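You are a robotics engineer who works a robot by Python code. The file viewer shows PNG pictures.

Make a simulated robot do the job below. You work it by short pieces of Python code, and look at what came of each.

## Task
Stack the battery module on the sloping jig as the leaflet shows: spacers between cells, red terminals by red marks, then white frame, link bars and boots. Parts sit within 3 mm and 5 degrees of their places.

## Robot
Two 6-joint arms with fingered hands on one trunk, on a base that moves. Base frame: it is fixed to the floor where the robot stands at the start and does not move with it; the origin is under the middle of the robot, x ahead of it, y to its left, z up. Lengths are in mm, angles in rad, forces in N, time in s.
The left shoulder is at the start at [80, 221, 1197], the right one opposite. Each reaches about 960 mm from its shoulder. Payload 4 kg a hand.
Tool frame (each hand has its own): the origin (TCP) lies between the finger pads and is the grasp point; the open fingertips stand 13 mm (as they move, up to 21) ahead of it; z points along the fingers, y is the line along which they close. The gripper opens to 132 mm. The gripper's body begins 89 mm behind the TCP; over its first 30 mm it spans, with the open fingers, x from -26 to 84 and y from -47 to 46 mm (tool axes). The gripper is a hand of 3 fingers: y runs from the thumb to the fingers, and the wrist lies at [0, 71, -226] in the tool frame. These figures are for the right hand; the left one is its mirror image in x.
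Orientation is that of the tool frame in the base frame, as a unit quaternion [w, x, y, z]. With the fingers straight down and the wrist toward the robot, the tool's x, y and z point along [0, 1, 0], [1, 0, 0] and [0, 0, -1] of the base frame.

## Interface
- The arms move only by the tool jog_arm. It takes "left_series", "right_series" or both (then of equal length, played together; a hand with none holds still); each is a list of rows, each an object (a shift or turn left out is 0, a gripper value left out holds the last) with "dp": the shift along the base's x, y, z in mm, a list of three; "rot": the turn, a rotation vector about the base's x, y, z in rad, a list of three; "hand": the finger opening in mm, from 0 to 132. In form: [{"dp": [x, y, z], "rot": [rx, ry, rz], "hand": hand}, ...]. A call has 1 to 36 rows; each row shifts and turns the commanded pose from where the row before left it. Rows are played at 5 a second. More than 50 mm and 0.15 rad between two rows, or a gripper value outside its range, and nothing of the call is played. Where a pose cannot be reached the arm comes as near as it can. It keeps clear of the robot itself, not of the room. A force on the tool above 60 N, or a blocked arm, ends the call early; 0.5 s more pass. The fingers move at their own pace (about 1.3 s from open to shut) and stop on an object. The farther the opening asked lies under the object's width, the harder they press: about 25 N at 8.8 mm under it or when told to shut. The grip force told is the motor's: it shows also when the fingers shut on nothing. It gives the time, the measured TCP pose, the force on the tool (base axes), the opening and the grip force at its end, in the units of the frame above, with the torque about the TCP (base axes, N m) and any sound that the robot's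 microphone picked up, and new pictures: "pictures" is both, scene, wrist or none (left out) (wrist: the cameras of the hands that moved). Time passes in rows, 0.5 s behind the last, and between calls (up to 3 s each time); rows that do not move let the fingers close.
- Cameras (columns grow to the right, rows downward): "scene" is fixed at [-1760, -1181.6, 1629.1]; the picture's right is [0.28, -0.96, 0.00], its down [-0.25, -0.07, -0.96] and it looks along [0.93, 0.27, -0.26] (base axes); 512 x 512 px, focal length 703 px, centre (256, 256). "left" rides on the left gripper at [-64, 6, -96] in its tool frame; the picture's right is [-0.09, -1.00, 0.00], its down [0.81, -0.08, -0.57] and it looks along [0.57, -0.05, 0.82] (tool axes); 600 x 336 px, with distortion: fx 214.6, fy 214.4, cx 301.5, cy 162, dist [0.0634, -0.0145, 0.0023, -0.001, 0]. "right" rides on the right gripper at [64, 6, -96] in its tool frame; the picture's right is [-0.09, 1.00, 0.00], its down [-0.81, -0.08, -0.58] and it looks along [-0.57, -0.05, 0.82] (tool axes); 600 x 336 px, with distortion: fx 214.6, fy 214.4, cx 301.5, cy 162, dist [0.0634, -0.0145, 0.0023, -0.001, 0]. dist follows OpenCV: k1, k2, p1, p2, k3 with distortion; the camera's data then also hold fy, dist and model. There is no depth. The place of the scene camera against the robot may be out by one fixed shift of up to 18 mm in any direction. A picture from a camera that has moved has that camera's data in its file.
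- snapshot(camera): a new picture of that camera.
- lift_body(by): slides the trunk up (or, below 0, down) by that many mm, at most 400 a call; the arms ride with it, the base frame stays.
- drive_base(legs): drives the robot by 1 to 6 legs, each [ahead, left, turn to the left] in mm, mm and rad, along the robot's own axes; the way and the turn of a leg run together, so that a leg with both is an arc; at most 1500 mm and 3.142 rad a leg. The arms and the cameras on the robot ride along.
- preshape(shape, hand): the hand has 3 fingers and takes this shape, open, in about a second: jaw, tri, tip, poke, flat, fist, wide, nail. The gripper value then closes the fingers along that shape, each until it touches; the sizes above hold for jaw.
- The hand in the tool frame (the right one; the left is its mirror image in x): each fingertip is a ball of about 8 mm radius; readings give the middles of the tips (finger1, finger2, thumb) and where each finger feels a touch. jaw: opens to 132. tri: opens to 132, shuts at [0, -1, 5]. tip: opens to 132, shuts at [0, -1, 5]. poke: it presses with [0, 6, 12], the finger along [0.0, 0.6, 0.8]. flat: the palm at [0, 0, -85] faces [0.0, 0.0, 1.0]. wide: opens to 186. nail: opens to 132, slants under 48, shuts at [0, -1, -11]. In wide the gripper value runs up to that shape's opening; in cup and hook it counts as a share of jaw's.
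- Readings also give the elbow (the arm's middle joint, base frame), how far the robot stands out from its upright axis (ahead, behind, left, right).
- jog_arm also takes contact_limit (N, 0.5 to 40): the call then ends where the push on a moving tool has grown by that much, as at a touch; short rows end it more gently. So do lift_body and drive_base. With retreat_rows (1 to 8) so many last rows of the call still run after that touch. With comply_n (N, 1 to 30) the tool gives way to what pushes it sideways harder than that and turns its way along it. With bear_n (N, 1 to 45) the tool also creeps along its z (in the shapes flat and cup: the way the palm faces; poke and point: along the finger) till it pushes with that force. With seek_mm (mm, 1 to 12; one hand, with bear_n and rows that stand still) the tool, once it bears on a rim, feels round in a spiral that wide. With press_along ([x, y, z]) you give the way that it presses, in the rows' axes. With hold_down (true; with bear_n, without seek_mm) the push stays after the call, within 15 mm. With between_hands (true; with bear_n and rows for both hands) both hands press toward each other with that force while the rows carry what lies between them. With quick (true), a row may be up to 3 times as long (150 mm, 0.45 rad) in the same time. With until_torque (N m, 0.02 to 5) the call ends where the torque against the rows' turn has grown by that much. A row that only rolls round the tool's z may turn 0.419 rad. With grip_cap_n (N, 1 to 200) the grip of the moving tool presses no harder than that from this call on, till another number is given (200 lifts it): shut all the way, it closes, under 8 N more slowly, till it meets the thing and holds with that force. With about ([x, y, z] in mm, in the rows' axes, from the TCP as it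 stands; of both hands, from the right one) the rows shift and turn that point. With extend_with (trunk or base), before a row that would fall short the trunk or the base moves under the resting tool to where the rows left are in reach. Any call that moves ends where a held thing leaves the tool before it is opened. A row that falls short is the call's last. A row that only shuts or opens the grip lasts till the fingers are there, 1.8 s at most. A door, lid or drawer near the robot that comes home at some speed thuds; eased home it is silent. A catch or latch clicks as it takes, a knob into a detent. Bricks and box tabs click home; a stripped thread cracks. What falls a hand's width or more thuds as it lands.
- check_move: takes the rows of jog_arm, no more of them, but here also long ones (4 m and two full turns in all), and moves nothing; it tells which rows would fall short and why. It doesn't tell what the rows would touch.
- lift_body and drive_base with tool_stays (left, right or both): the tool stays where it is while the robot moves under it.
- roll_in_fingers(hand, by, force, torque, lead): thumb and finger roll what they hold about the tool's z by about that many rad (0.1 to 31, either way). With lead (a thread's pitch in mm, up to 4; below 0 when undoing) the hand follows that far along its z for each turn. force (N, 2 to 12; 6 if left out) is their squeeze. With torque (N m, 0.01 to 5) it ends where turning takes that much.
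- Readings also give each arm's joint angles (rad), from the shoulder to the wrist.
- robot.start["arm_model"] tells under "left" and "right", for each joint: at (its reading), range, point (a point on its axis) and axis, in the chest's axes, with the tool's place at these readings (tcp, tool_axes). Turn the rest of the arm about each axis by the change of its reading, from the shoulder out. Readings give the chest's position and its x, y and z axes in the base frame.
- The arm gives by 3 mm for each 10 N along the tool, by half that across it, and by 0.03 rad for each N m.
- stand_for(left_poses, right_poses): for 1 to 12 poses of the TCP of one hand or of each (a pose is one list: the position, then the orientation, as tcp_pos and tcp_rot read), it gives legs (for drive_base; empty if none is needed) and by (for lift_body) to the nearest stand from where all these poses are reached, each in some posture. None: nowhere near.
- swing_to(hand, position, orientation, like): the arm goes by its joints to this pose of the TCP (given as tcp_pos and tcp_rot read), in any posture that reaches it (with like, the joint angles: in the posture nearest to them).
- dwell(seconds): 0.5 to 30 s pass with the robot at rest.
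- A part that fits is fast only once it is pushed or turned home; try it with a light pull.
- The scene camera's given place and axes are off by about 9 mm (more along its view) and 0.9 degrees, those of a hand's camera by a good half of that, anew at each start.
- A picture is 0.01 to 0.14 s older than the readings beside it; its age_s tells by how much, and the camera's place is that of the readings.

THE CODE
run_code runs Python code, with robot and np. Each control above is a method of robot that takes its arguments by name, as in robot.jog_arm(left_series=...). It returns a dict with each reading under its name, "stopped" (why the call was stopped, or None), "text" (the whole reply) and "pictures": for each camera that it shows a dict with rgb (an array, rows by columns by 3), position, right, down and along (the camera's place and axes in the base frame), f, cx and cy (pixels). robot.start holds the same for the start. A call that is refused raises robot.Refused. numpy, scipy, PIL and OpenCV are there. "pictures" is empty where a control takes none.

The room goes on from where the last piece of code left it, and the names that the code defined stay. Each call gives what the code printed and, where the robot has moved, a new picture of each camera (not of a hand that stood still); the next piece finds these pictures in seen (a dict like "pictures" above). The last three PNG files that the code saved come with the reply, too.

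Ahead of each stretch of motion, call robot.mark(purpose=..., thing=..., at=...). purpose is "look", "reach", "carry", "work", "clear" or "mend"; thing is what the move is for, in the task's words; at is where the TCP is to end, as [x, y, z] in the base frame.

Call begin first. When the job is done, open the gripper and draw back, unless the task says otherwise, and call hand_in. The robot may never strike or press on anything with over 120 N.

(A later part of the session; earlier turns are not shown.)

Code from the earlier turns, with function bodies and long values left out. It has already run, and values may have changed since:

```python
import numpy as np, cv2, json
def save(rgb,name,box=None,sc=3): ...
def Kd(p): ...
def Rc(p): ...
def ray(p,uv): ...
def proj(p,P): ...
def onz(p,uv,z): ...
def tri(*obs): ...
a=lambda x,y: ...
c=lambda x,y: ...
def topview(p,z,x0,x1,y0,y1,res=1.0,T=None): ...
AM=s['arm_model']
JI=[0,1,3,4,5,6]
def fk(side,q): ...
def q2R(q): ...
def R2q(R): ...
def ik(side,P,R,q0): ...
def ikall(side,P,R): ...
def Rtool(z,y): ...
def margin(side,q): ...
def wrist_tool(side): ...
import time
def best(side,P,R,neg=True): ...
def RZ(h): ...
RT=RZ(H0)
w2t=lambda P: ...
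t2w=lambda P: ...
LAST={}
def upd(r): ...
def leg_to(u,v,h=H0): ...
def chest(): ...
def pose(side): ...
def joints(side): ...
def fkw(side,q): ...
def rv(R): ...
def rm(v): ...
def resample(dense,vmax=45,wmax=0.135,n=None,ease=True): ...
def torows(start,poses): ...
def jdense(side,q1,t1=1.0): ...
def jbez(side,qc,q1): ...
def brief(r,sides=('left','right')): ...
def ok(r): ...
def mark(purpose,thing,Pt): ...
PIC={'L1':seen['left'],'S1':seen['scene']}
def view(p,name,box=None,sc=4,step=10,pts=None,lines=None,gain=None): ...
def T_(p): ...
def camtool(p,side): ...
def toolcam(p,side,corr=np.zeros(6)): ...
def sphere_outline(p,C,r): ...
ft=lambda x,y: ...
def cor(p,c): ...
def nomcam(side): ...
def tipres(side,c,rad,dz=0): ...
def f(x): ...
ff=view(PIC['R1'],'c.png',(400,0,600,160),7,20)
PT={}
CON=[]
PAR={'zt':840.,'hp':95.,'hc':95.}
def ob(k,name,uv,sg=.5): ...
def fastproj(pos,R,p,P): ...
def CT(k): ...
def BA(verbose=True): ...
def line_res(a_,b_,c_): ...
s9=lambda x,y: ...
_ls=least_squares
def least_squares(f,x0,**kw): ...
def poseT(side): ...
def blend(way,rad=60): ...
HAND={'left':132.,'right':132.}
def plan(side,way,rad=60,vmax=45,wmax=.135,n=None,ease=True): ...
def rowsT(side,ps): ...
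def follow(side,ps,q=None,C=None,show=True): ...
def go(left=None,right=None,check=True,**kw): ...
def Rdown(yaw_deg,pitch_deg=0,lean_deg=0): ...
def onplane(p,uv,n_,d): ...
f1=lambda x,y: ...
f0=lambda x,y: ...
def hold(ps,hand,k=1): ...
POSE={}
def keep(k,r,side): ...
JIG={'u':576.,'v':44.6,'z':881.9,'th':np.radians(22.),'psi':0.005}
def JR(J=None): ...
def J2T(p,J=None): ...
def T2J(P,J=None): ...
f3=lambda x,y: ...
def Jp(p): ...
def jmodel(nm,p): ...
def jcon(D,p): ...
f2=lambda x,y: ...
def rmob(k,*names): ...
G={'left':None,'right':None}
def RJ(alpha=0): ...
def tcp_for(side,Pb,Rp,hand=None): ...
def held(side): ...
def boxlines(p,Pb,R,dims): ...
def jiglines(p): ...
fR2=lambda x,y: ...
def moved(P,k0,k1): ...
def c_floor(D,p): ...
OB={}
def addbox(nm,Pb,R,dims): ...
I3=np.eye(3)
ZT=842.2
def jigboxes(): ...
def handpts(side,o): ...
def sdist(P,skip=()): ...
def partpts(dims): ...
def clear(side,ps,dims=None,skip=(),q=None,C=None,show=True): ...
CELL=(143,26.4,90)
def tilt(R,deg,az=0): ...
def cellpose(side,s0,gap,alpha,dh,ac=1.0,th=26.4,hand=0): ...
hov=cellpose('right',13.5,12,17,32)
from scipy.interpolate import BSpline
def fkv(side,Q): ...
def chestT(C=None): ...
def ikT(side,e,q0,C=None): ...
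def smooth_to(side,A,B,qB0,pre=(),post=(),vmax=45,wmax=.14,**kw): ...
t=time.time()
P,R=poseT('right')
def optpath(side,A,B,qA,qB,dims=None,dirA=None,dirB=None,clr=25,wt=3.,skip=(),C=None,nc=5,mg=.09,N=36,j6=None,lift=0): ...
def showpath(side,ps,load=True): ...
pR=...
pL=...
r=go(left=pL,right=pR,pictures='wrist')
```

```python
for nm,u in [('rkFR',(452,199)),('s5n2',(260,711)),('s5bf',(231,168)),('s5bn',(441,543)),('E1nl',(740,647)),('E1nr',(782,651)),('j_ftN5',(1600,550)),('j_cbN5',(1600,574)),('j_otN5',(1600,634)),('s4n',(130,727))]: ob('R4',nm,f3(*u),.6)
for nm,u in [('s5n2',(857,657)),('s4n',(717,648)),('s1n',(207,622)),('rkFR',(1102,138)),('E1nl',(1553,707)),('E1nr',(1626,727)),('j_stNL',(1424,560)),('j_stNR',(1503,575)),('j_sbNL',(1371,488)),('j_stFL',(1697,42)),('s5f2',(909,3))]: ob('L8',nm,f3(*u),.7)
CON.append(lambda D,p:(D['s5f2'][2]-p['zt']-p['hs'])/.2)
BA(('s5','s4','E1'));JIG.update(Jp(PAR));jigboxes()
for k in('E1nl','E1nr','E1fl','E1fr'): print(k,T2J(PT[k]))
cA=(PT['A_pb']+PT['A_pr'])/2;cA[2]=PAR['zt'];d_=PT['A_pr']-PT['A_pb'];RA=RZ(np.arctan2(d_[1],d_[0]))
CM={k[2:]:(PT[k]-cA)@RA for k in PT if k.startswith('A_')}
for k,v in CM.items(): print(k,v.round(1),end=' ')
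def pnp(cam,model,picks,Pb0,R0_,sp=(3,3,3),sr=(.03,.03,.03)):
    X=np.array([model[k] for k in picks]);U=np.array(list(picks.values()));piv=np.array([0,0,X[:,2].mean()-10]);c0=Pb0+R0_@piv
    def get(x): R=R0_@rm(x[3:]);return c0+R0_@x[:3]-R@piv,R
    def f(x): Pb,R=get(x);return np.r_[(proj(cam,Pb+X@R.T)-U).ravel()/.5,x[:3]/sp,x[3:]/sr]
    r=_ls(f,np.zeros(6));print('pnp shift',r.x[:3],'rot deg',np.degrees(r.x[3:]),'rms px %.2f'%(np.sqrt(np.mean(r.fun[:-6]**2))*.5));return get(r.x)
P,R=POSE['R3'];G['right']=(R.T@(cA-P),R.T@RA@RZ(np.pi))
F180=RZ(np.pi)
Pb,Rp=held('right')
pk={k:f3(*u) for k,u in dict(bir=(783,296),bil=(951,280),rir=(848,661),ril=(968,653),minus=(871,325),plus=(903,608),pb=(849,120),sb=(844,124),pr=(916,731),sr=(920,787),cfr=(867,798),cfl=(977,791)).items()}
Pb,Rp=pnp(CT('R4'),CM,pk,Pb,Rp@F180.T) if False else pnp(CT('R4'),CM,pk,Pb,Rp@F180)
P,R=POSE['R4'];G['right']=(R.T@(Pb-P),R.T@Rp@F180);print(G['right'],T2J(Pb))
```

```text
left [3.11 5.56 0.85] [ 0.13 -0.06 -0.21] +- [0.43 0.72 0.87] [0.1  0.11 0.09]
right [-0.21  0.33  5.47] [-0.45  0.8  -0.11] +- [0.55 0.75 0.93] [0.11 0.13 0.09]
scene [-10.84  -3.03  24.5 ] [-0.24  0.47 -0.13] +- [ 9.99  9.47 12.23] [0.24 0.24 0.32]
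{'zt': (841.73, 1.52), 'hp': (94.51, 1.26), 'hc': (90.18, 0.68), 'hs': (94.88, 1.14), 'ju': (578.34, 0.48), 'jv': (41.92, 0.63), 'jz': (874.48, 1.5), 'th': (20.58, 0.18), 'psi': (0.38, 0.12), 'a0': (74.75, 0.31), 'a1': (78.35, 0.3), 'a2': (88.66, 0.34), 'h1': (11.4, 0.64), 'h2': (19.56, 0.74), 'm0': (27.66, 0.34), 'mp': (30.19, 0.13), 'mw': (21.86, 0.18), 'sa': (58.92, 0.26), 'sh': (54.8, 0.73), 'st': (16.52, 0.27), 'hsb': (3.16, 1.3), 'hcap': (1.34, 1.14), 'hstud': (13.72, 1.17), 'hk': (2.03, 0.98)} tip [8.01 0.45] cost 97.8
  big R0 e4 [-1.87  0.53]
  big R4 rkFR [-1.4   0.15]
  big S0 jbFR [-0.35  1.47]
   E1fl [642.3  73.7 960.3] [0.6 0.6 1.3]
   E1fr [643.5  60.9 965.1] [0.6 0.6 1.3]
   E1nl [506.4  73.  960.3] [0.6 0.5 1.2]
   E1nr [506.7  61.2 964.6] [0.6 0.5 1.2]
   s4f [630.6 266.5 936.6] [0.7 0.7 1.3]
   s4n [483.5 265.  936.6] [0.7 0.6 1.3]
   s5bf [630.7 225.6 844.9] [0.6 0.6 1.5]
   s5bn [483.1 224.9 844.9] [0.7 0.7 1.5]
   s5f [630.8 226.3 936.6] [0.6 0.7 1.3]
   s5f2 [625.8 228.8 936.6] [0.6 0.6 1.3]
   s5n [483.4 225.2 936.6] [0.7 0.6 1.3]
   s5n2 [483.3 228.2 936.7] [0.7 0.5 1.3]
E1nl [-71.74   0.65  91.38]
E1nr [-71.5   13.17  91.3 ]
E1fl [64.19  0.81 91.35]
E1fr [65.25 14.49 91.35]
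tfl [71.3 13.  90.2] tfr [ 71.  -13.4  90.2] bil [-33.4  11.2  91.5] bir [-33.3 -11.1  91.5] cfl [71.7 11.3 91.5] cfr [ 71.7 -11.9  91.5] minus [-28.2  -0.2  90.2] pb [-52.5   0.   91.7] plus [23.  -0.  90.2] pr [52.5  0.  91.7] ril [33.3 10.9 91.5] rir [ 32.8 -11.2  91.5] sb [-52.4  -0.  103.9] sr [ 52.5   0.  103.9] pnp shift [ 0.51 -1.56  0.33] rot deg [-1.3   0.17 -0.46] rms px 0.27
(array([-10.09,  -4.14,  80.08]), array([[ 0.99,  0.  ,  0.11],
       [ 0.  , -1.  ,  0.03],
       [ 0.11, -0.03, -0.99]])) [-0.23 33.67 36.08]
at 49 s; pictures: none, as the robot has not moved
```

```python
def lowedge(side,th=26.4,L=143):
    Pb,Rp=held(side);c_=[T2J(Pb+Rp@[i*L/2,j*th/2,0]) for i in(-1,1) for j in(1,-1)]
    print('foot corners (near-down, near-up, far-down, far-up)',np.round(c_,1).tolist(),'alpha %.1f'%np.degrees(np.arcsin((Rp[:,2]@JR())[1])))
S_=13.2
pR=plan('right',[cellpose('right',S_,3,17,22,.7),cellpose('right',S_,2.2,17,8,.7),cellpose('right',S_,2.2,17,-5,.7)],6,4,.05,ease=False)
clear('right',pR,CELL,skip=('slope','rail1','rail-1'))
mark('carry','first cell',pR[-1][0])
r=go(right=pR,contact_limit=6,pictures='wrist');lowedge('right');print(w2t(LAST['right_moment']))
keep('R5',r,'right');view(PIC['R5'],'a.png',None,3,20)
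```

```text
right rows 10 worst margin (np.float64(0.66), 0) maxerr 0.0 q end [-0.5   0.03  0.    1.6   0.51 -1.28  1.96] elbow [ 256. -197. 1211.] min elbow z 1211
h22:stack p6:stack m0.66 | h18:stack p4:stack m0.67 | h15:stack p3:stack m0.68 | h12:stack p2:stack m0.69 | h11:stack p2:stack m0.69 | h9:stack p2:stack m0.70 | h8:stack p2:stack m0.71 | h6:stack p2:stack m0.72 | h4:stack p2:stack m0.72 | h3:stack p2:stack m0.73
right T [580.6  21.2 969.9] z [0.104, -0.081, -0.991] y [0.003, -0.997, 0.081] F [ 0.1  0.8 -6. ] open 22.8 grip 24.9 q [-0.51  0.02  0.    1.64  0.51 -1.29  1.98] touch [[11.7, 12.0, 4.0], [-10.0, 12.5, 4.2], [0.1, -15.4, 4.7]]
t 51.7 base [106.0, -80.0, -0.655] chest [109.3, -82.8, 1583.9] stopped stopped in row 10 (right hand): the force on the tool changed by as much as was asked; the commanded pose now lies on the row's line, as far along as the tool got
  >> right joints allow a turn about the tool's z of: [0.698, -1.222]
  >> stops so far: 1
  >> stopped in row 10 (right hand): the force on the tool changed by as much as was asked; the commanded pose now lies on the row's line, as far along as the tool got
foot corners (near-down, near-up, far-down, far-up) [[-71.1, 14.0, 9.8], [-71.2, 39.2, 1.9], [71.9, 14.5, 9.3], [71.8, 39.7, 1.4]] alpha 17.4
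[0.02 0.   0.  ]
at 52 s; pictures: scene, right, a.png
```

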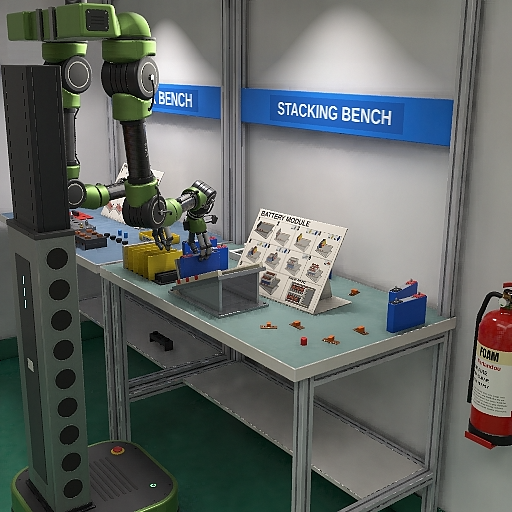

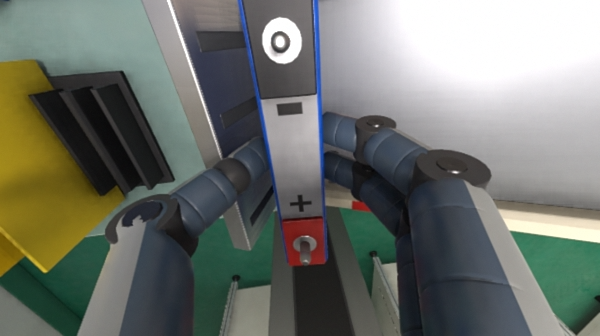

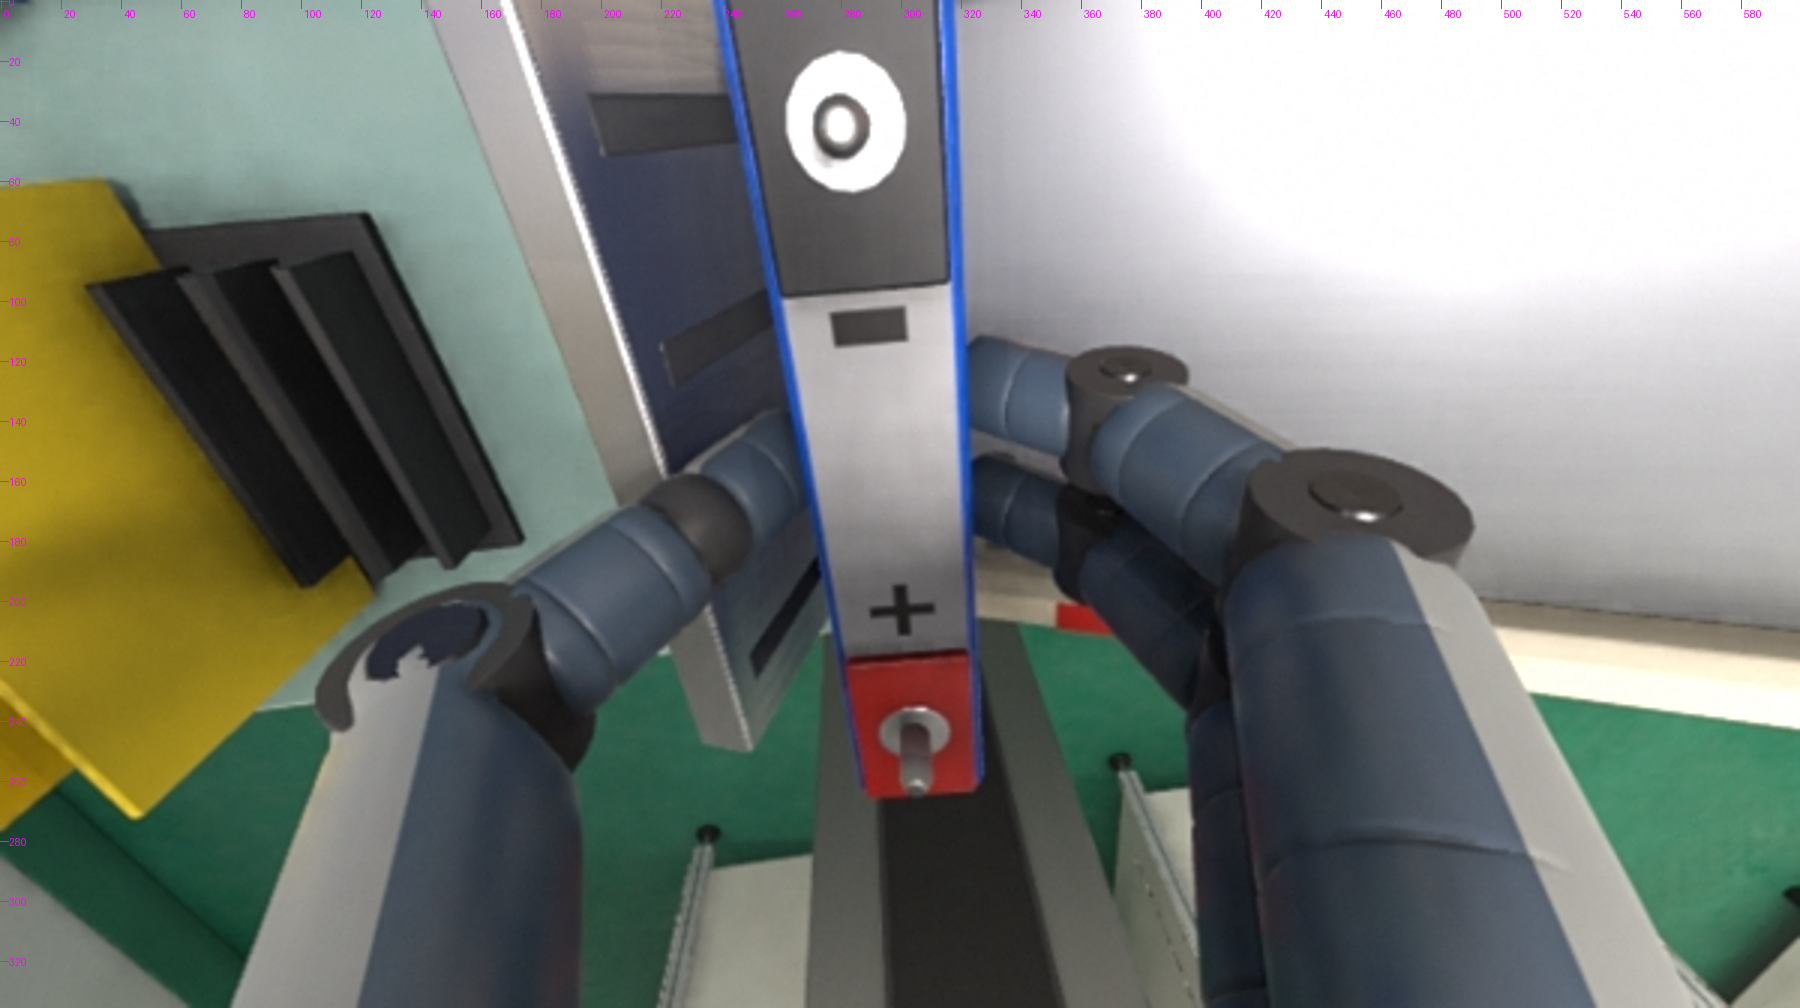

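```python
P,R=poseT('right');M=JR()
up=R@G['right'][1][:,2]
pR=[(P,R,33),(P,R,33)]+resample(blend([(P,R,33),(P+up*12+M@[0,0,3],R,33),(P+up*14+M@[0,0,16],R,33),(P+M@[-16,8,70],tilt(R,9),40)],8),12,.08)
clear('right',pR)
pL=plan('left',[([557,227.2,948],Rdown(.25,8),12),([557,227.2,931.5],Rdown(.25,8),12)],8,12,.08)
pL=hold(pL,12,max(1,len(pR)-len(pL)));pL=hold(pL,0)
clear('left',pL,skip=('s5',))
mark('clear','first cell (left hand takes the spacer)',pR[-1][0])
r=go(left=pL,right=pR,pictures='wrist');print(LAST['left_fingertips'])
keep('L9',r,'left');keep('R6',r,'right')
view(PIC['L9'],'a.png',None,3,20);view(PIC['R6'],'b.png',None,3,20)
```

```text
right rows 10 worst margin (np.float64(0.66), 4) maxerr 0.0 q end [-0.62 -0.06  0.    1.89  0.38 -1.29  2.09] elbow [ 228. -210. 1208.] min elbow z 1208
h3:stack m0.72 | h3:stack m0.72 | h6:stack m0.71 | h12:stack m0.68 | h19:stack m0.66 | h28:stack m0.67 | h37:stack m0.68 | h47:stack m0.70 | h55:stack m0.69 | h58:stack m0.67
left rows 11 worst margin (np.float64(0.38), 0) maxerr 0.0 q end [ 0.24 -0.15  0.    1.68  0.71 -1.58  1.27] elbow [ 195.  217. 1208.] min elbow z 1208
h18:s4 m0.38 | h9:s4 m0.40 | h1:s4 m0.42 | h1:s4 m0.42 | h1:s4 m0.42 | h1:s4 m0.42 | h1:s4 m0.42 | h1:s4 m0.42 | h1:s4 m0.42 | h1:s4 m0.42 | h2:s4 m0.42
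left T [554.8 228.2 932. ] z [0.139, -0.001, -0.99] y [0.004, 1.0, -0.001] F [ 0.3 -0.   0.1] open 0.2 grip 26.0 q [ 0.25 -0.16  0.    1.69  0.71 -1.59  1.26] touch [[-11.7, 2.8, 3.8], [10.7, 1.2, 4.8], [0.5, -0.8, 2.8]]
right T [ 564.1   37.1 1038.3] z [0.259, -0.09, -0.962] y [-0.012, -0.996, 0.09] F [ 0.5 -0.1 -0.4] open 40.6 grip 0.1 q [-0.62 -0.05  0.    1.9   0.37 -1.3   2.09] touch None
t 55.1 base [106.0, -80.0, -0.655] chest [108.6, -83.0, 1583.4] stopped None
  >> left joints allow a turn about the tool's z of: [0.873, -1.396]
  >> right joints allow a turn about the tool's z of: [0.698, -1.047]
  >> stops so far: 1
[[-12.2, 6.9, 4.2], [12.0, 6.7, 5.2], [-1.0, -6.4, 2.7]]
at 55 s; pictures: scene, right, left, a.png, b.png
```

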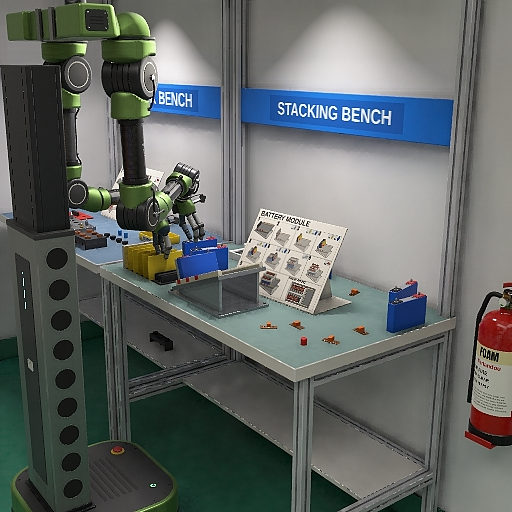

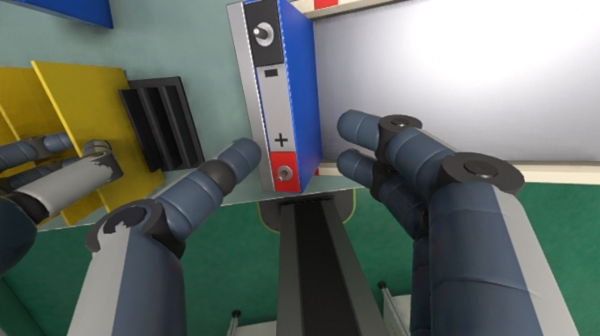

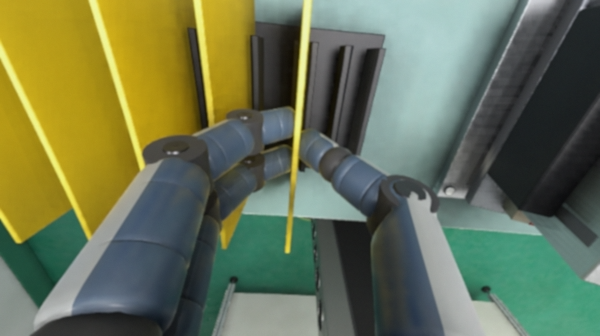

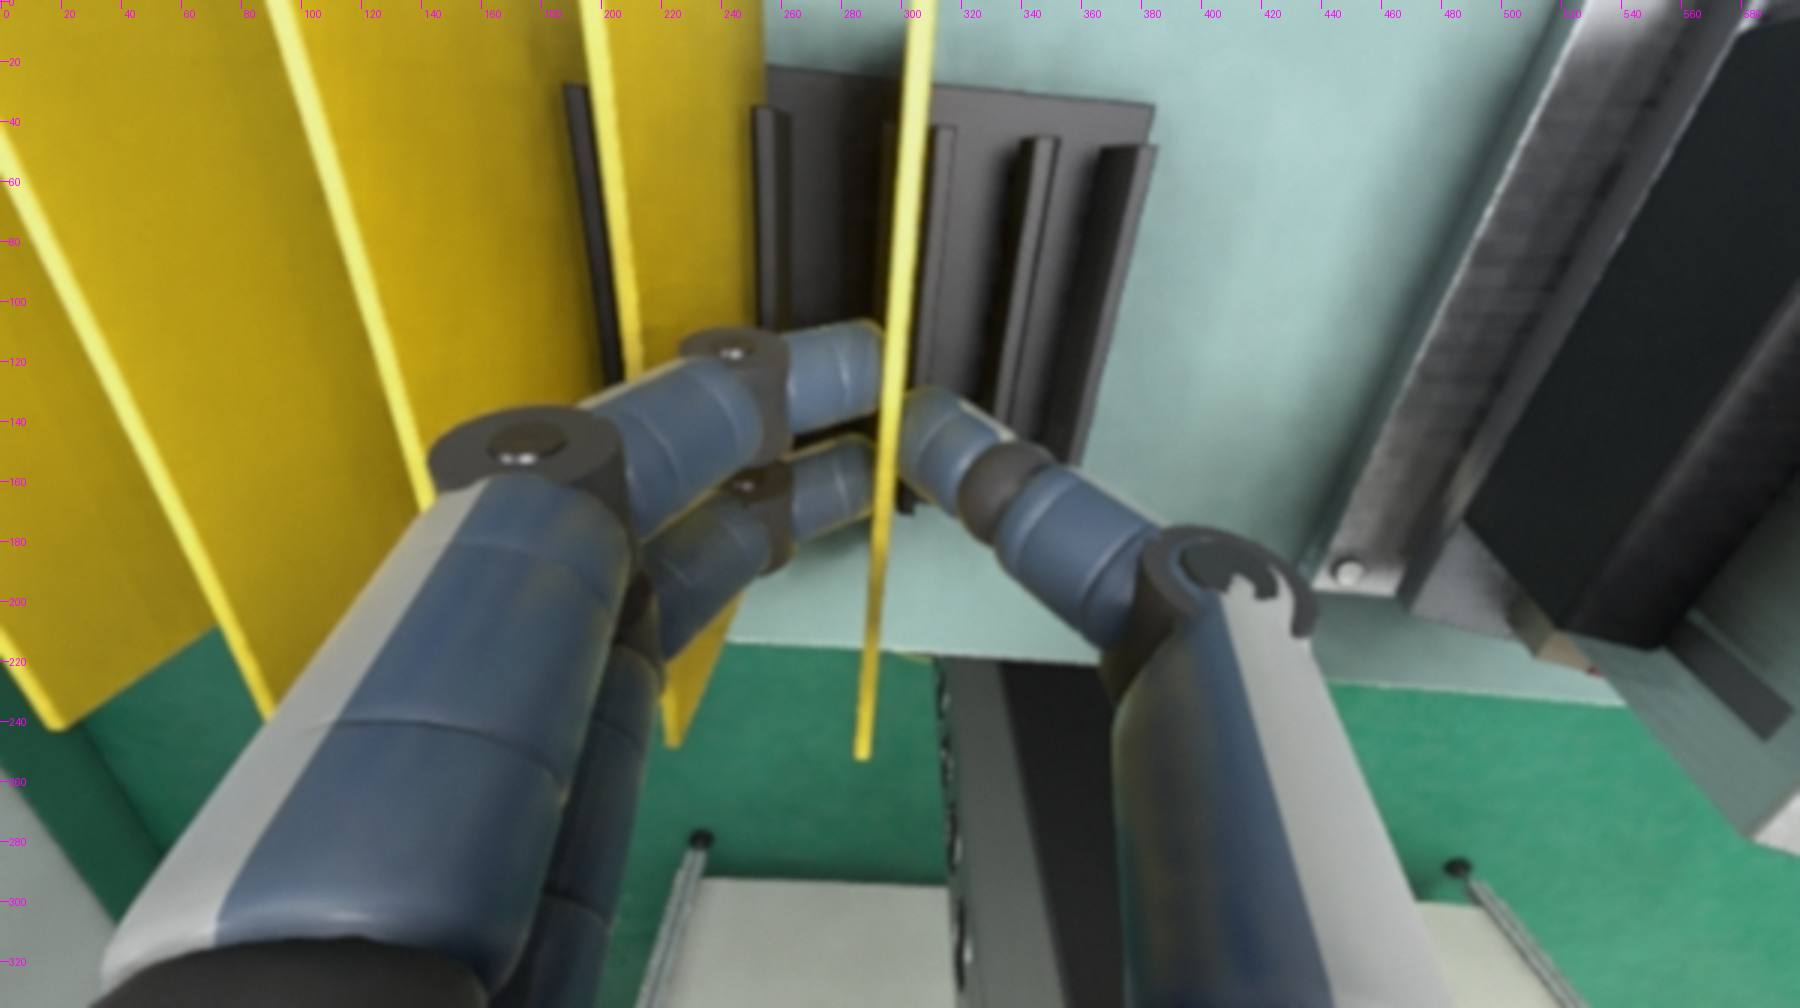

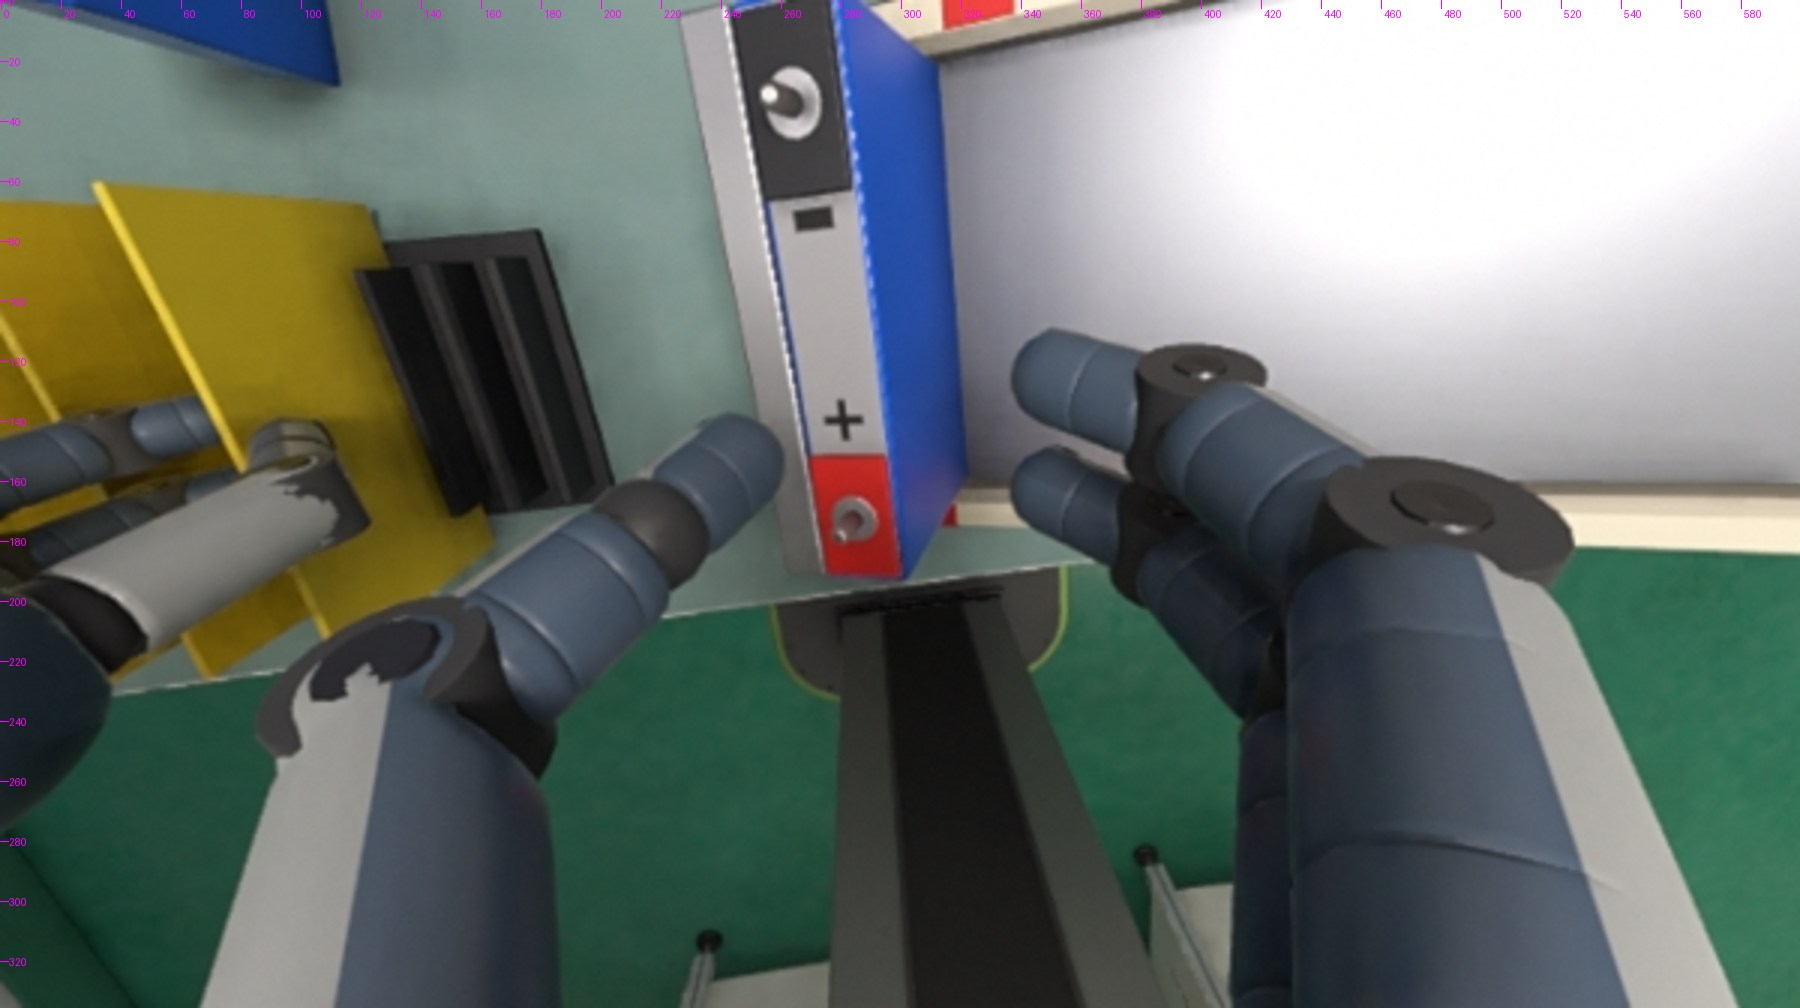

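```python
pk={k:f3(*u) for k,u in dict(bir=(764,200),bil=(851,187),rir=(811,455),ril=(886,456),minus=(813,219),plus=(843,420),pb=(793,102),sb=(769,94),pr=(855,520),sr=(840,537),cfr=(827,574),cfl=(897,576)).items()}
Pb,Rp=pnp(CT('R6'),CM,pk,J2T([.5,26.5,0]),RJ()@F180,sp=(3,3,1),sr=(.01,.01,.03));print('cell1 foot',T2J(Pb),'top',T2J(Pb+Rp@[0,0,90]))
for u in[(683,16),(724,5),(789,574),(820,574)]:
    o,r_=ray(CT('R6'),f3(*u));n_=JR()[:,2];print('plate',T2J(onplane(CT('R6'),f3(*u),n_,J2T([0,0,91.3])@n_)))
S=CT('S0');f25=lambda x,y:(x/2.5-.5,y/2.5-.5)
for v in(470,500,530): print('shelf FL',onplane(S,f25(458,950),[0,1,0],v))
for v in(-600,-630): print('shelf R',onplane(S,f25(868,1255),[0,1,0],v),onplane(S,f25(1075,1175),[0,1,0],v))
print('leg',onz(S,f25(315,1140),0),onz(S,f25(283,1118),0))
print('hidden cell',onz(S,a(1020,416),ZT),'link5',onz(S,a(1100,466),ZT+3))
R1=CT('R1')
for nm,u,z in[('L1 bfr',(815,266),ZT),('L1 tfr',(1092,510),ZT+90),('L1 tfl',(1243,521),ZT+90),('L1 pad',(1308,420),ZT+92),('fr bot',(1110,590),ZT),('fr bot2',(380,662),ZT),('fr top',(1195,664),ZT+22),('bar',(983,918),ZT+38),('bar2',(945,955),ZT+38)]: print(nm,onz(R1,ff(*u),z))
print('L1 near',onz(CT('L1'),(1215/6+109.5,95/6-.5),ZT),onz(CT('L1'),(1318/6+109.5,133/6-.5),ZT),onz(CT('R6'),f3(339,86),ZT))
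```

```text
pnp shift [ 0.06 -1.21  1.67] rot deg [-0.21  0.28  0.16] rms px 0.42
cell1 foot [ 0.84 24.98  1.67] top [ 0.4  25.31 91.67]
plate [73.5   0.07 91.3 ]
plate [73.81 10.89 91.3 ]
plate [-72.8   -0.44  91.3 ]
plate [-72.27  10.3   91.3 ]
shelf FL [761.29 470.   282.25]
shelf FL [778.82 500.   265.82]
shelf FL [796.36 530.   249.39]
shelf R [ 723.17 -600.    281.87] [1124.86 -600.    246.32]
shelf R [ 692.89 -630.    311.03] [1085.86 -630.    276.25]
leg [480.67 487.52   0.  ] [467.9  585.18   0.  ]
hidden cell [1062.04 -129.87  842.2 ] link5 [1005.77 -309.08  845.2 ]
L1 bfr [813.49 192.65 842.2 ]
L1 tfr [813.04 190.78 932.2 ]
L1 tfl [818.86 221.16 932.2 ]
L1 pad [796.54 210.58 934.2 ]
fr bot [912.44 332.51 842.2 ]
fr bot2 [912.96 152.42 842.2 ]
fr top [920.37 345.06 864.2 ]
bar [1000.23  346.25  880.2 ]
bar2 [1017.24  348.67  880.2 ]
L1 near [675.95 245.94 842.2 ] [670.9  221.74 842.2 ] [670.22 223.52 842.2 ]
at 55 s; pictures: none, as the robot has not moved
```

```python
def ikfast(side,P,R):
    """closed form, j6<0 family; P,R in chest axes"""
    m=1 if side=='left' else -1
    W=P+R@[0,70.7,-225.6];d=W-np.array([76.2,220.8*m,0.3]);rho=np.hypot(d[0],d[1]);D=np.hypot(rho,d[2]);a_,b_=376.9,344.1
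    if D>a_+b_-1: return None,D-(a_+b_)
    A=np.array(AM[side]['point']);at=AM[side]['at']
    ang=lambda v:np.arctan2(v[2],np.hypot(v[0],v[1])*np.sign(v[:2]@(A[3]-A[1])[:2]))
    up0=ang(A[3]-A[1]);fo0=ang(A[5]-A[3]);y0=np.arctan2(*(A[3]-A[1])[1::-1])
    s0=np.arctan2(d[2],rho);up=s0-np.arccos((a_*a_+D*D-b_*b_)/(2*a_*D));fo=s0+np.arccos((b_*b_+D*D-a_*a_)/(2*b_*D))
    q=np.zeros(7);q[0]=at[0]+m*(np.arctan2(d[1],d[0])-y0);q[1]=at[1]+up-up0;q[3]=at[3]+(fo-up)-(fo0-up0)
    q[4:]=at[4:];Rq=fk(side,q)[1];q0=np.array(at);Rr=Rq@fk(side,q0)[1].T
    e5,e6,e7=[Rr@np.array(AM[side]['axis'][j]) for j in(4,5,6)];Rg=R@Rq.T;t7=Rg@e7
    sg=lambda ax,u,v:np.arctan2(ax@np.cross(u,v),u@v-(ax@u)*(ax@v))
    c6=np.clip(e5@t7,-1,1);z0=sg(e6,e5,e7)-at[5];best_=None
    for s_ in(1,-1):
        j6=(s_*np.arccos(c6)-z0+np.pi)%(2*np.pi)-np.pi
        if j6<0:
            R6=rm(e6*(j6-at[5]));d5=sg(e5,R6@e7,t7);Rw=rm(e5*d5)@R6;d7=rv(Rw.T@Rg)@e7
            q[4]=(at[4]+d5+np.pi)%(2*np.pi)-np.pi;q[5]=j6;q[6]=(at[6]+d7+np.pi)%(2*np.pi)-np.pi
            return q,0
    return None,0
for sd in('left','right'):
    Ct,Rb=chestT();P,R=poseT(sd);print(ikfast(sd,Rb.T@(P-Ct),Rb.T@R)[0],joints(sd))
def mg(side,P,R,C):
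    q,e=ikfast(side,np.array(P,float)-C,R)
    if q is None: return -9
    return min(margin(side,q),(q[3]-.35))
def cp(s_,yaw,pitch,lean=3.5): return J2T([0,s_+38,80]),Rdown(yaw,pitch,lean)
tasks=[('rk305','left',[557,305,960],Rdown(0,12)),('rk424','left',[557,424,960],Rdown(0,12)),('Lp70','left',*cp(70,0,12)),('Lp190','left',*cp(190,0,12)),('Rp70-','right',*cp(70,180,0)),('Rp130-','right',*cp(130,180,0)),('Rp70+','right',*cp(70,0,0)),('Rp130+','right',*cp(130,0,0)),('B+','right',[906,-636,923],Rdown(1,0)),('B-','right',[906,-636,923],Rdown(181,0)),('C+','right',[992,-548,923],Rdown(11,0)),('C-','right',[992,-548,923],Rdown(191,0)),('L2','left',[785,360,923],Rdown(-5,8)),('Dl+','left',[990,-112,923],Rdown(0,5)),('Dr-','right',[990,-112,923],Rdown(180,5))]
print('stand         ',' '.join('%6s'%t_[0] for t_ in tasks))
for cz in(1585,1480):
  for u in(133,230,300,370,420):
    for v in(100,0,-120,-240):
        print('%4d %4d %5d'%(cz,u,v),' '.join(('%6.2f'%x if x>-.3 else '     -') for x in[mg(t_[1],t_[2],t_[3],np.array([u+3,v,cz])) for t_ in tasks]))
```

```text
[ 0.25 -0.16  0.    1.68  0.71 -1.6   1.26] [ 0.25 -0.16  0.    1.69  0.71 -1.59  1.26]
[-0.62 -0.05  0.    1.89  0.37 -1.3   2.09] [-0.62 -0.05  0.    1.9   0.37 -1.3   2.09]
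stand           rk305  rk424   Lp70  Lp190  Rp70- Rp130-  Rp70+ Rp130+     B+     B-     C+     C-     L2    Dl+    Dr-
1585  133   100   0.46   0.23   0.93   0.72   0.38   0.24   0.06   0.10      -      -      -      -   0.20      -      -
1585  133     0   0.26   0.10   0.84   0.85   0.54   0.40  -0.03  -0.03      -      -      -      -      -      -      -
1585  133  -120   0.10   0.06   0.63   0.72   0.70   0.57  -0.04  -0.11      -      -      -      -      -      -      -
1585  133  -240   0.06   0.02   0.37   0.52   0.75   0.73      -  -0.04      -      -      -      -      -      -      -
1585  230   100   0.45   0.13   0.73   0.52   0.42   0.24  -0.03   0.04      -      -      -      -   0.43      -      -
1585  230     0   0.17  -0.03   0.64   0.66   0.60   0.45  -0.16  -0.15      -      -      -      -   0.35      -      -
1585  230  -120  -0.03  -0.08   0.54   0.51   0.72   0.62  -0.20  -0.25      -      -      -      -   0.19      -      -
1585  230  -240  -0.08   0.03   0.34   0.41   0.56   0.60  -0.06  -0.22      -      -      -      -      -      -      -
1585  300   100   0.43   0.03   0.53   0.34   0.45   0.28  -0.10  -0.01      -      -      -      -   0.36      -      -
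1585  300     0   0.08  -0.12   0.54   0.47   0.52   0.41  -0.25  -0.23      -      -      -      -   0.25      -      -
1585  300  -120  -0.12  -0.16   0.43   0.41   0.58   0.55  -0.29      -   0.00      -      -      -   0.21      -      -
1585  300  -240  -0.16  -0.06   0.30   0.30   0.41   0.45  -0.18      -   0.44      -      -      -      -      -      -
1585  370   100   0.31  -0.09   0.25   0.15   0.36   0.29  -0.19  -0.09      -      -      -      -   0.32      -   0.51
1585  370     0  -0.05  -0.21   0.47   0.23   0.43   0.32      -      -   0.01      -      -      -   0.17      -   0.53
1585  370  -120  -0.21  -0.24   0.36   0.34   0.38   0.45      -      -   0.62      -   0.35      -   0.09   0.40   0.36
1585  370  -240  -0.24  -0.13   0.19   0.23   0.23   0.27  -0.25      -   0.70   0.30   0.48      -   0.20   0.53      -
1585  420   100   0.07  -0.17   0.02  -0.00   0.31   0.25  -0.26  -0.17      -      -      -      -   0.29      -   0.53
1585  420     0  -0.14  -0.26   0.11   0.03   0.38   0.27      -      -   0.47      -   0.37      -   0.11   0.41   0.67
1585  420  -120  -0.26  -0.27   0.26   0.13   0.21   0.29      -      -   0.84   0.26   0.67      -   0.02   0.70   0.68
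1585  420  -240  -0.27  -0.16   0.00   0.20   0.10   0.13  -0.29      -   0.68   0.21   0.70   0.34   0.09   0.64   0.34
1480  133   100   0.23  -0.00   0.70   0.61   0.14   0.00  -0.15  -0.11      -      -      -      -   0.33      -      -
1480  133     0   0.03  -0.13   0.58   0.61   0.29   0.16  -0.26  -0.24      -      -      -      -   0.27      -      -
1480  133  -120  -0.13  -0.19   0.40   0.47   0.44   0.32  -0.30      -      -      -      -      -      -      -      -
1480  133  -240  -0.19  -0.11   0.16   0.28   0.61   0.48  -0.18      -      -      -      -      -      -      -      -
1480  230   100   0.22  -0.11   0.54   0.44   0.16  -0.01  -0.25  -0.18      -      -      -      -   0.19      -      -
1480  230     0  -0.07  -0.27   0.36   0.48   0.33   0.19      -      -      -      -      -      -   0.09      -      -
1480  230  -120  -0.27      -   0.25   0.26   0.46   0.35      -      -   0.05      -      -      -   0.05      -      -
1480  230  -240      -  -0.27   0.12   0.15   0.44   0.47      -      -   0.45      -      -      -      -      -      -
1480  300   100   0.16  -0.22   0.43   0.30   0.17   0.01      -  -0.25      -      -      -      -   0.13      -   0.47
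1480  300     0  -0.17      -   0.25   0.37   0.24   0.14      -      -   0.20      -      -      -   0.00      -   0.55
1480  300  -120      -      -   0.13   0.14   0.44   0.29      -      -   0.69      -   0.36      -  -0.07   0.42   0.39
1480  300  -240      -      -   0.09   0.02   0.31   0.35      -      -   0.50   0.16   0.50      -  -0.01   0.55      -
1480  370   100   0.10      -   0.23   0.15   0.05  -0.01      -      -   0.05      -  -0.03      -   0.08   0.09   0.35
1480  370     0      -      -   0.17   0.21   0.14   0.02      -      -   0.69      -   0.57      -  -0.08   0.61   0.47
1480  370  -120      -      -   0.04   0.05   0.29   0.18      -      -   0.63   0.03   0.66   0.16  -0.17   0.61   0.63
1480  370  -240      -      -  -0.02  -0.08   0.17   0.20      -      -   0.45   0.02   0.50   0.14  -0.15   0.45   0.56
1480  420   100  -0.17      -   0.05   0.03  -0.00  -0.07      -      -   0.48      -   0.51      -   0.05   0.53   0.29
1480  420     0      -      -   0.12   0.06   0.08  -0.04      -      -   0.78   0.10   0.79      -  -0.13   0.75   0.42
1480  420  -120      -      -   0.01   0.02   0.14   0.14      -      -   0.61  -0.07   0.62   0.01  -0.24   0.57   0.59
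1480  420  -240      -      -  -0.23  -0.11   0.05   0.08      -      -   0.44  -0.05   0.45   0.05  -0.23   0.40   0.78
at 55 s; pictures: none, as the robot has not moved
```

```python
CMD={}
def rowsT(side,ps):
    st=CMD[side][:2] if side in CMD else pose(side)
    return torows(st,[(t2w(e[0]),RT@e[1],e[2]) for e in ps])
def go(left=None,right=None,check=True,**kw):
    rows={};pl={'left':left,'right':right}
    for sd,ps in pl.items():
        if ps is not None: rows[sd+'_series']=rowsT(sd,ps)
    m=max(len(v) for v in rows.values())
    for v in rows.values(): v+=[{'dp':[0,0,0]} for _ in range(m-len(v))]
    if check:
        c_=robot.check_move(**rows)
        if 'fall short' in c_['text']: print('NOT MOVED:',c_['text']);return None
    r=robot.jog_arm(**rows,**kw);brief(r,[k[:-7] for k in rows])
    for sd,ps in pl.items():
        if ps is None: continue
        if ps[-1][2] is not None: HAND[sd]=float(ps[-1][2])
        if not ok(r) or kw.get('bear_n') or kw.get('comply_n'): CMD.pop(sd,None);continue
        n_=min(CMD[sd][2] if sd in CMD else 1,3)+1;Pm,Rm=pose(sd);Pc,Rk=t2w(ps[-1][0]),RT@ps[-1][1]
        print('  err',sd,w2t(Pm-Pc).round(1),np.degrees(w2t(rv(Rm@Rk.T))).round(2))
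        CMD[sd]=(Pc+(Pm-Pc)/n_,rm(rv(Rm@Rk.T)/n_)@Rk,n_)
    return r
SPC=(147,3.2,91.7)
def sethold(side,top,Rp,h):
    P,R=poseT(side);G[side]=(R.T@(np.array(top)-Rp@[0,0,h]-P),R.T@Rp)
def setstack(S): addbox('stack',J2T([.5,S/2,0]),RJ(),(146,S,91.5));addbox('studs',J2T([.5,12+(S-12)/2,0]),RJ(),(112,max(S-34,4),104))
S_=38.8;setstack(S_);addbox('L1',[744.8,220,ZT],RZ(np.radians(-11.5)),(143,26.4,104));OB.pop('s5')
n1=onz(CT('L9'),f3(862,758),936.6);n2=onz(CT('L9'),f3(921,2),936.6);print(n1,n2)
yw=np.arctan2(*(n2-n1)[1::-1]);sethold('left',n1+RZ(yw)@[73.5,0,0],RZ(yw)@rm([-np.radians(1.),0,0]),SPC[2]);print(G['left'])
P,R=poseT('left');hovL=cellpose('left',S_,14,16,30,.5,3.2)
pL=smooth_to('left',(P+[0,0,36],R,0),hovL,None,dims=SPC,dirA=[0,0,1],dirB=[0,.3,-1],clr=18,vmax=36,wmax=.1)
clear('left',pL,SPC);showpath('left',pL)
P,R=poseT('right')
pR=smooth_to('right',(P+[0,-3,3],R,40),(np.array([639,-536,1040.]),Rdown(0,4),46),[.8,.2,0,1.4,-.5,-1.2,-2.2],dirA=[0,-1,.4],j6=-1.8,wt=1,clr=40,vmax=48,wmax=.145)
clear('right',pR);showpath('right',pR,False)
```

```text
[481.67 227.95 936.6 ] [615.86 228.98 936.6 ]
(array([11.72, -1.18, 86.3 ]), array([[-0.99,  0.01, -0.14],
       [ 0.01,  1.  ,  0.02],
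       [ 0.14,  0.01, -0.99]]))
left rows 9 worst margin (np.float64(0.36), 1) maxerr 0.0 q end [-0.36 -0.07  0.    1.8   0.67 -1.35  1.87] elbow [ 227.  216. 1207.] min elbow z 1207
h15:s4 p20:table m0.37 | h41:s4 p33:L1 m0.36 | h67:s4 p40:L1 m0.41 | h49:stack p53:table m0.47 | h24:studs p36:stop m0.54 | h9:studs p6:stack m0.59 | h6:studs p-19:stack m0.62 | h19:stack p1:stack m0.65 | h26:stack p11:rail1 m0.66
554,228,949 t1; 564,215,973 t1; 577,184,981 t1; 581,149,982 t1; 583,114,985 t1; 587,80,994 t1; 585,46,1001 t2; 581,20,1006 t4; 578,8,1008 t5
right rows 24 worst margin (np.float64(0.09), 12) maxerr 0.0 q end [ 0.54  0.26  0.    1.51 -0.57 -1.36 -2.08] elbow [ 329. -290. 1232.] min elbow z 1207
h48:studs m0.64 | h55:studs m0.52 | h65:stack m0.42 | h73:stack m0.32 | h87:stack m0.25 | h70:rail1 m0.19 | h57:rail1 m0.14 | h45:rail1 m0.11 | h41:rail1 m0.09 | h44:rail1 m0.09 | h43:rail1 m0.09 | h41:rail1 m0.09 | h47:rail1 m0.09 | h62:rail1 m0.09 | h73:leaflet m0.10 | h82:leaflet m0.12 | h92:leaflet m0.17 | h102:leaflet m0.23 | h113:leaflet m0.30 | h127:leaflet m0.38 | h146:leaflet m0.46 | h170:leaflet m0.55 | h181:table m0.62 | h184:table m0.65
564,24,1044 t16; 569,2,1049 t17; 580,-18,1049 t18; 595,-40,1046 t20; 615,-62,1040 t21; 637,-85,1034 t23; 660,-109,1030 t25; 685,-132,1029 t27; 708,-154,1032 t30; 728,-177,1035 t31; 743,-200,1038 t33; 749,-223,1038 t33; 745,-246,1034 t31; 735,-270,1027 t28; 721,-295,1020 t25; 706,-320,1015 t22; 693,-348,1012 t19; 682,-377,1012 t16; 673,-407,1014 t13; 664,-438,1019 t11; 655,-469,1024 t8; 647,-501,1031 t6; 641,-524,1037 t5; 638,-536,1040 t4
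at 55 s; pictures: none, as the robot has not moved
```

```python
def overstack(side,hov,S,dims,top=122,pitch=0,vmax=40,up=60,hand=0):
    P,R=poseT(side);b,A=G[side];Rp=R@A;Pb=P+R@b;Rh=hov[1]@A;Ph=hov[0]+hov[1]@b
    def w(Pb_,f,pt): 
        Rm=tilt(rm(rv(Rh@Rp.T)*f)@Rp,pt);e=tcp_for(side,Pb_,Rm,hand);return e
    z1=J2T([0,10,top])[2];e2=J2T([0,S+4,top])
    way=[(P+[0,0,up],R,hand),w([Ph[0]*.6+Pb[0]*.4,max(min(Pb[1]-25,175),125),z1-18],.4,pitch),w([Ph[0],85,z1+2],.7,pitch),w([Ph[0],Ph[1]+8,e2[2]+4],1,pitch*.6),hov]
    return plan(side,way,[25,50,40,30],vmax,.12)
pL=overstack('left',hovL,S_,SPC,pitch=3,up=70)
clear('left',pL,SPC);showpath('left',pL)
```

```text
left rows 11 worst margin (np.float64(0.26), 2) maxerr 0.0 q end [-0.36 -0.07  0.    1.8   0.67 -1.35  1.87] elbow [ 227.  216. 1207.] min elbow z 1207
h16:s4 p23:table m0.37 | h48:s4 p36:s4 m0.28 | h87:s4 p40:L1 m0.26 | h119:studs p58:L1 m0.28 | h106:studs p66:stack m0.32 | h93:studs p36:stack m0.38 | h91:studs p16:studs m0.42 | h92:studs p29:stack m0.47 | h62:studs p25:stack m0.56 | h38:stack p18:stack m0.63 | h26:stack p11:rail1 m0.66
554,228,951 t1; 555,226,991 t1; 558,207,1026 t2; 563,179,1052 t3; 568,143,1068 t4; 572,104,1077 t4; 574,65,1085 t5; 575,26,1087 t5; 577,12,1052 t5; 578,9,1022 t5; 578,8,1008 t5
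at 55 s; pictures: none, as the robot has not moved
```

```python
pL=overstack('left',hovL,S_,SPC,top=126,pitch=3,up=70,vmax=32)
mark('carry','first spacer',pL[-1][0])
r=go(left=pL,right=pR,pictures='wrist');print(LAST['left_fingertips']);lowedge('left',3.2,147)
keep('L10',r,'left');keep('R7',r,'right')
view(PIC['L10'],'a.png',None,3,20);view(PIC['L10'],'b.png',(220,0,400,280),5,20,lines=jiglines(CT('L10'))+boxlines(CT('L10'),*held('left'),SPC));view(PIC['R7'],'c.png',None,3,20)
```

```text
left T [ 580.3    7.6 1008.8] z [0.147, -0.059, -0.987] y [-0.005, 0.998, -0.06] F [ 0.6  0.6 -1.4] open 0.4 grip 24.8 q [-0.37 -0.07  0.    1.82  0.66 -1.34  1.87] touch [[-11.6, 2.1, 3.5], [11.4, 0.3, 4.0], [0.2, -1.2, 3.1]]
right T [ 638.4 -536.6 1039.2] z [0.07, -0.001, -0.998] y [-0.004, 1.0, -0.002] F [ 0.9 -0.1 -0.3] open 45.6 grip 0.0 q [ 0.54  0.26  0.    1.52 -0.56 -1.36 -2.09] touch None
t 61.5 base [106.0, -80.0, -0.655] chest [107.5, -84.4, 1583.5] stopped None
  >> left joints allow a turn about the tool's z of: [1.047, -0.873]
  >> right joints allow a turn about the tool's z of: [1.047, -0.698]
  >> stops so far: 1
  err left [ 1.7 -0.8 -0.1] [ 0.17 -0.37  0.56]
  err right [-0.6 -0.6 -0.8] [-0.1  -0.02  0.24]
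[[-12.2, 6.9, 4.2], [12.0, 6.7, 5.2], [-1.0, -6.4, 2.7]]
foot corners (near-down, near-up, far-down, far-up) [[-70.7, 53.8, 29.9], [-70.7, 56.9, 29.0], [76.3, 52.8, 31.3], [76.3, 55.9, 30.4]] alpha 16.2
at 62 s; pictures: scene, right, left, a.png, b.png, c.png
```

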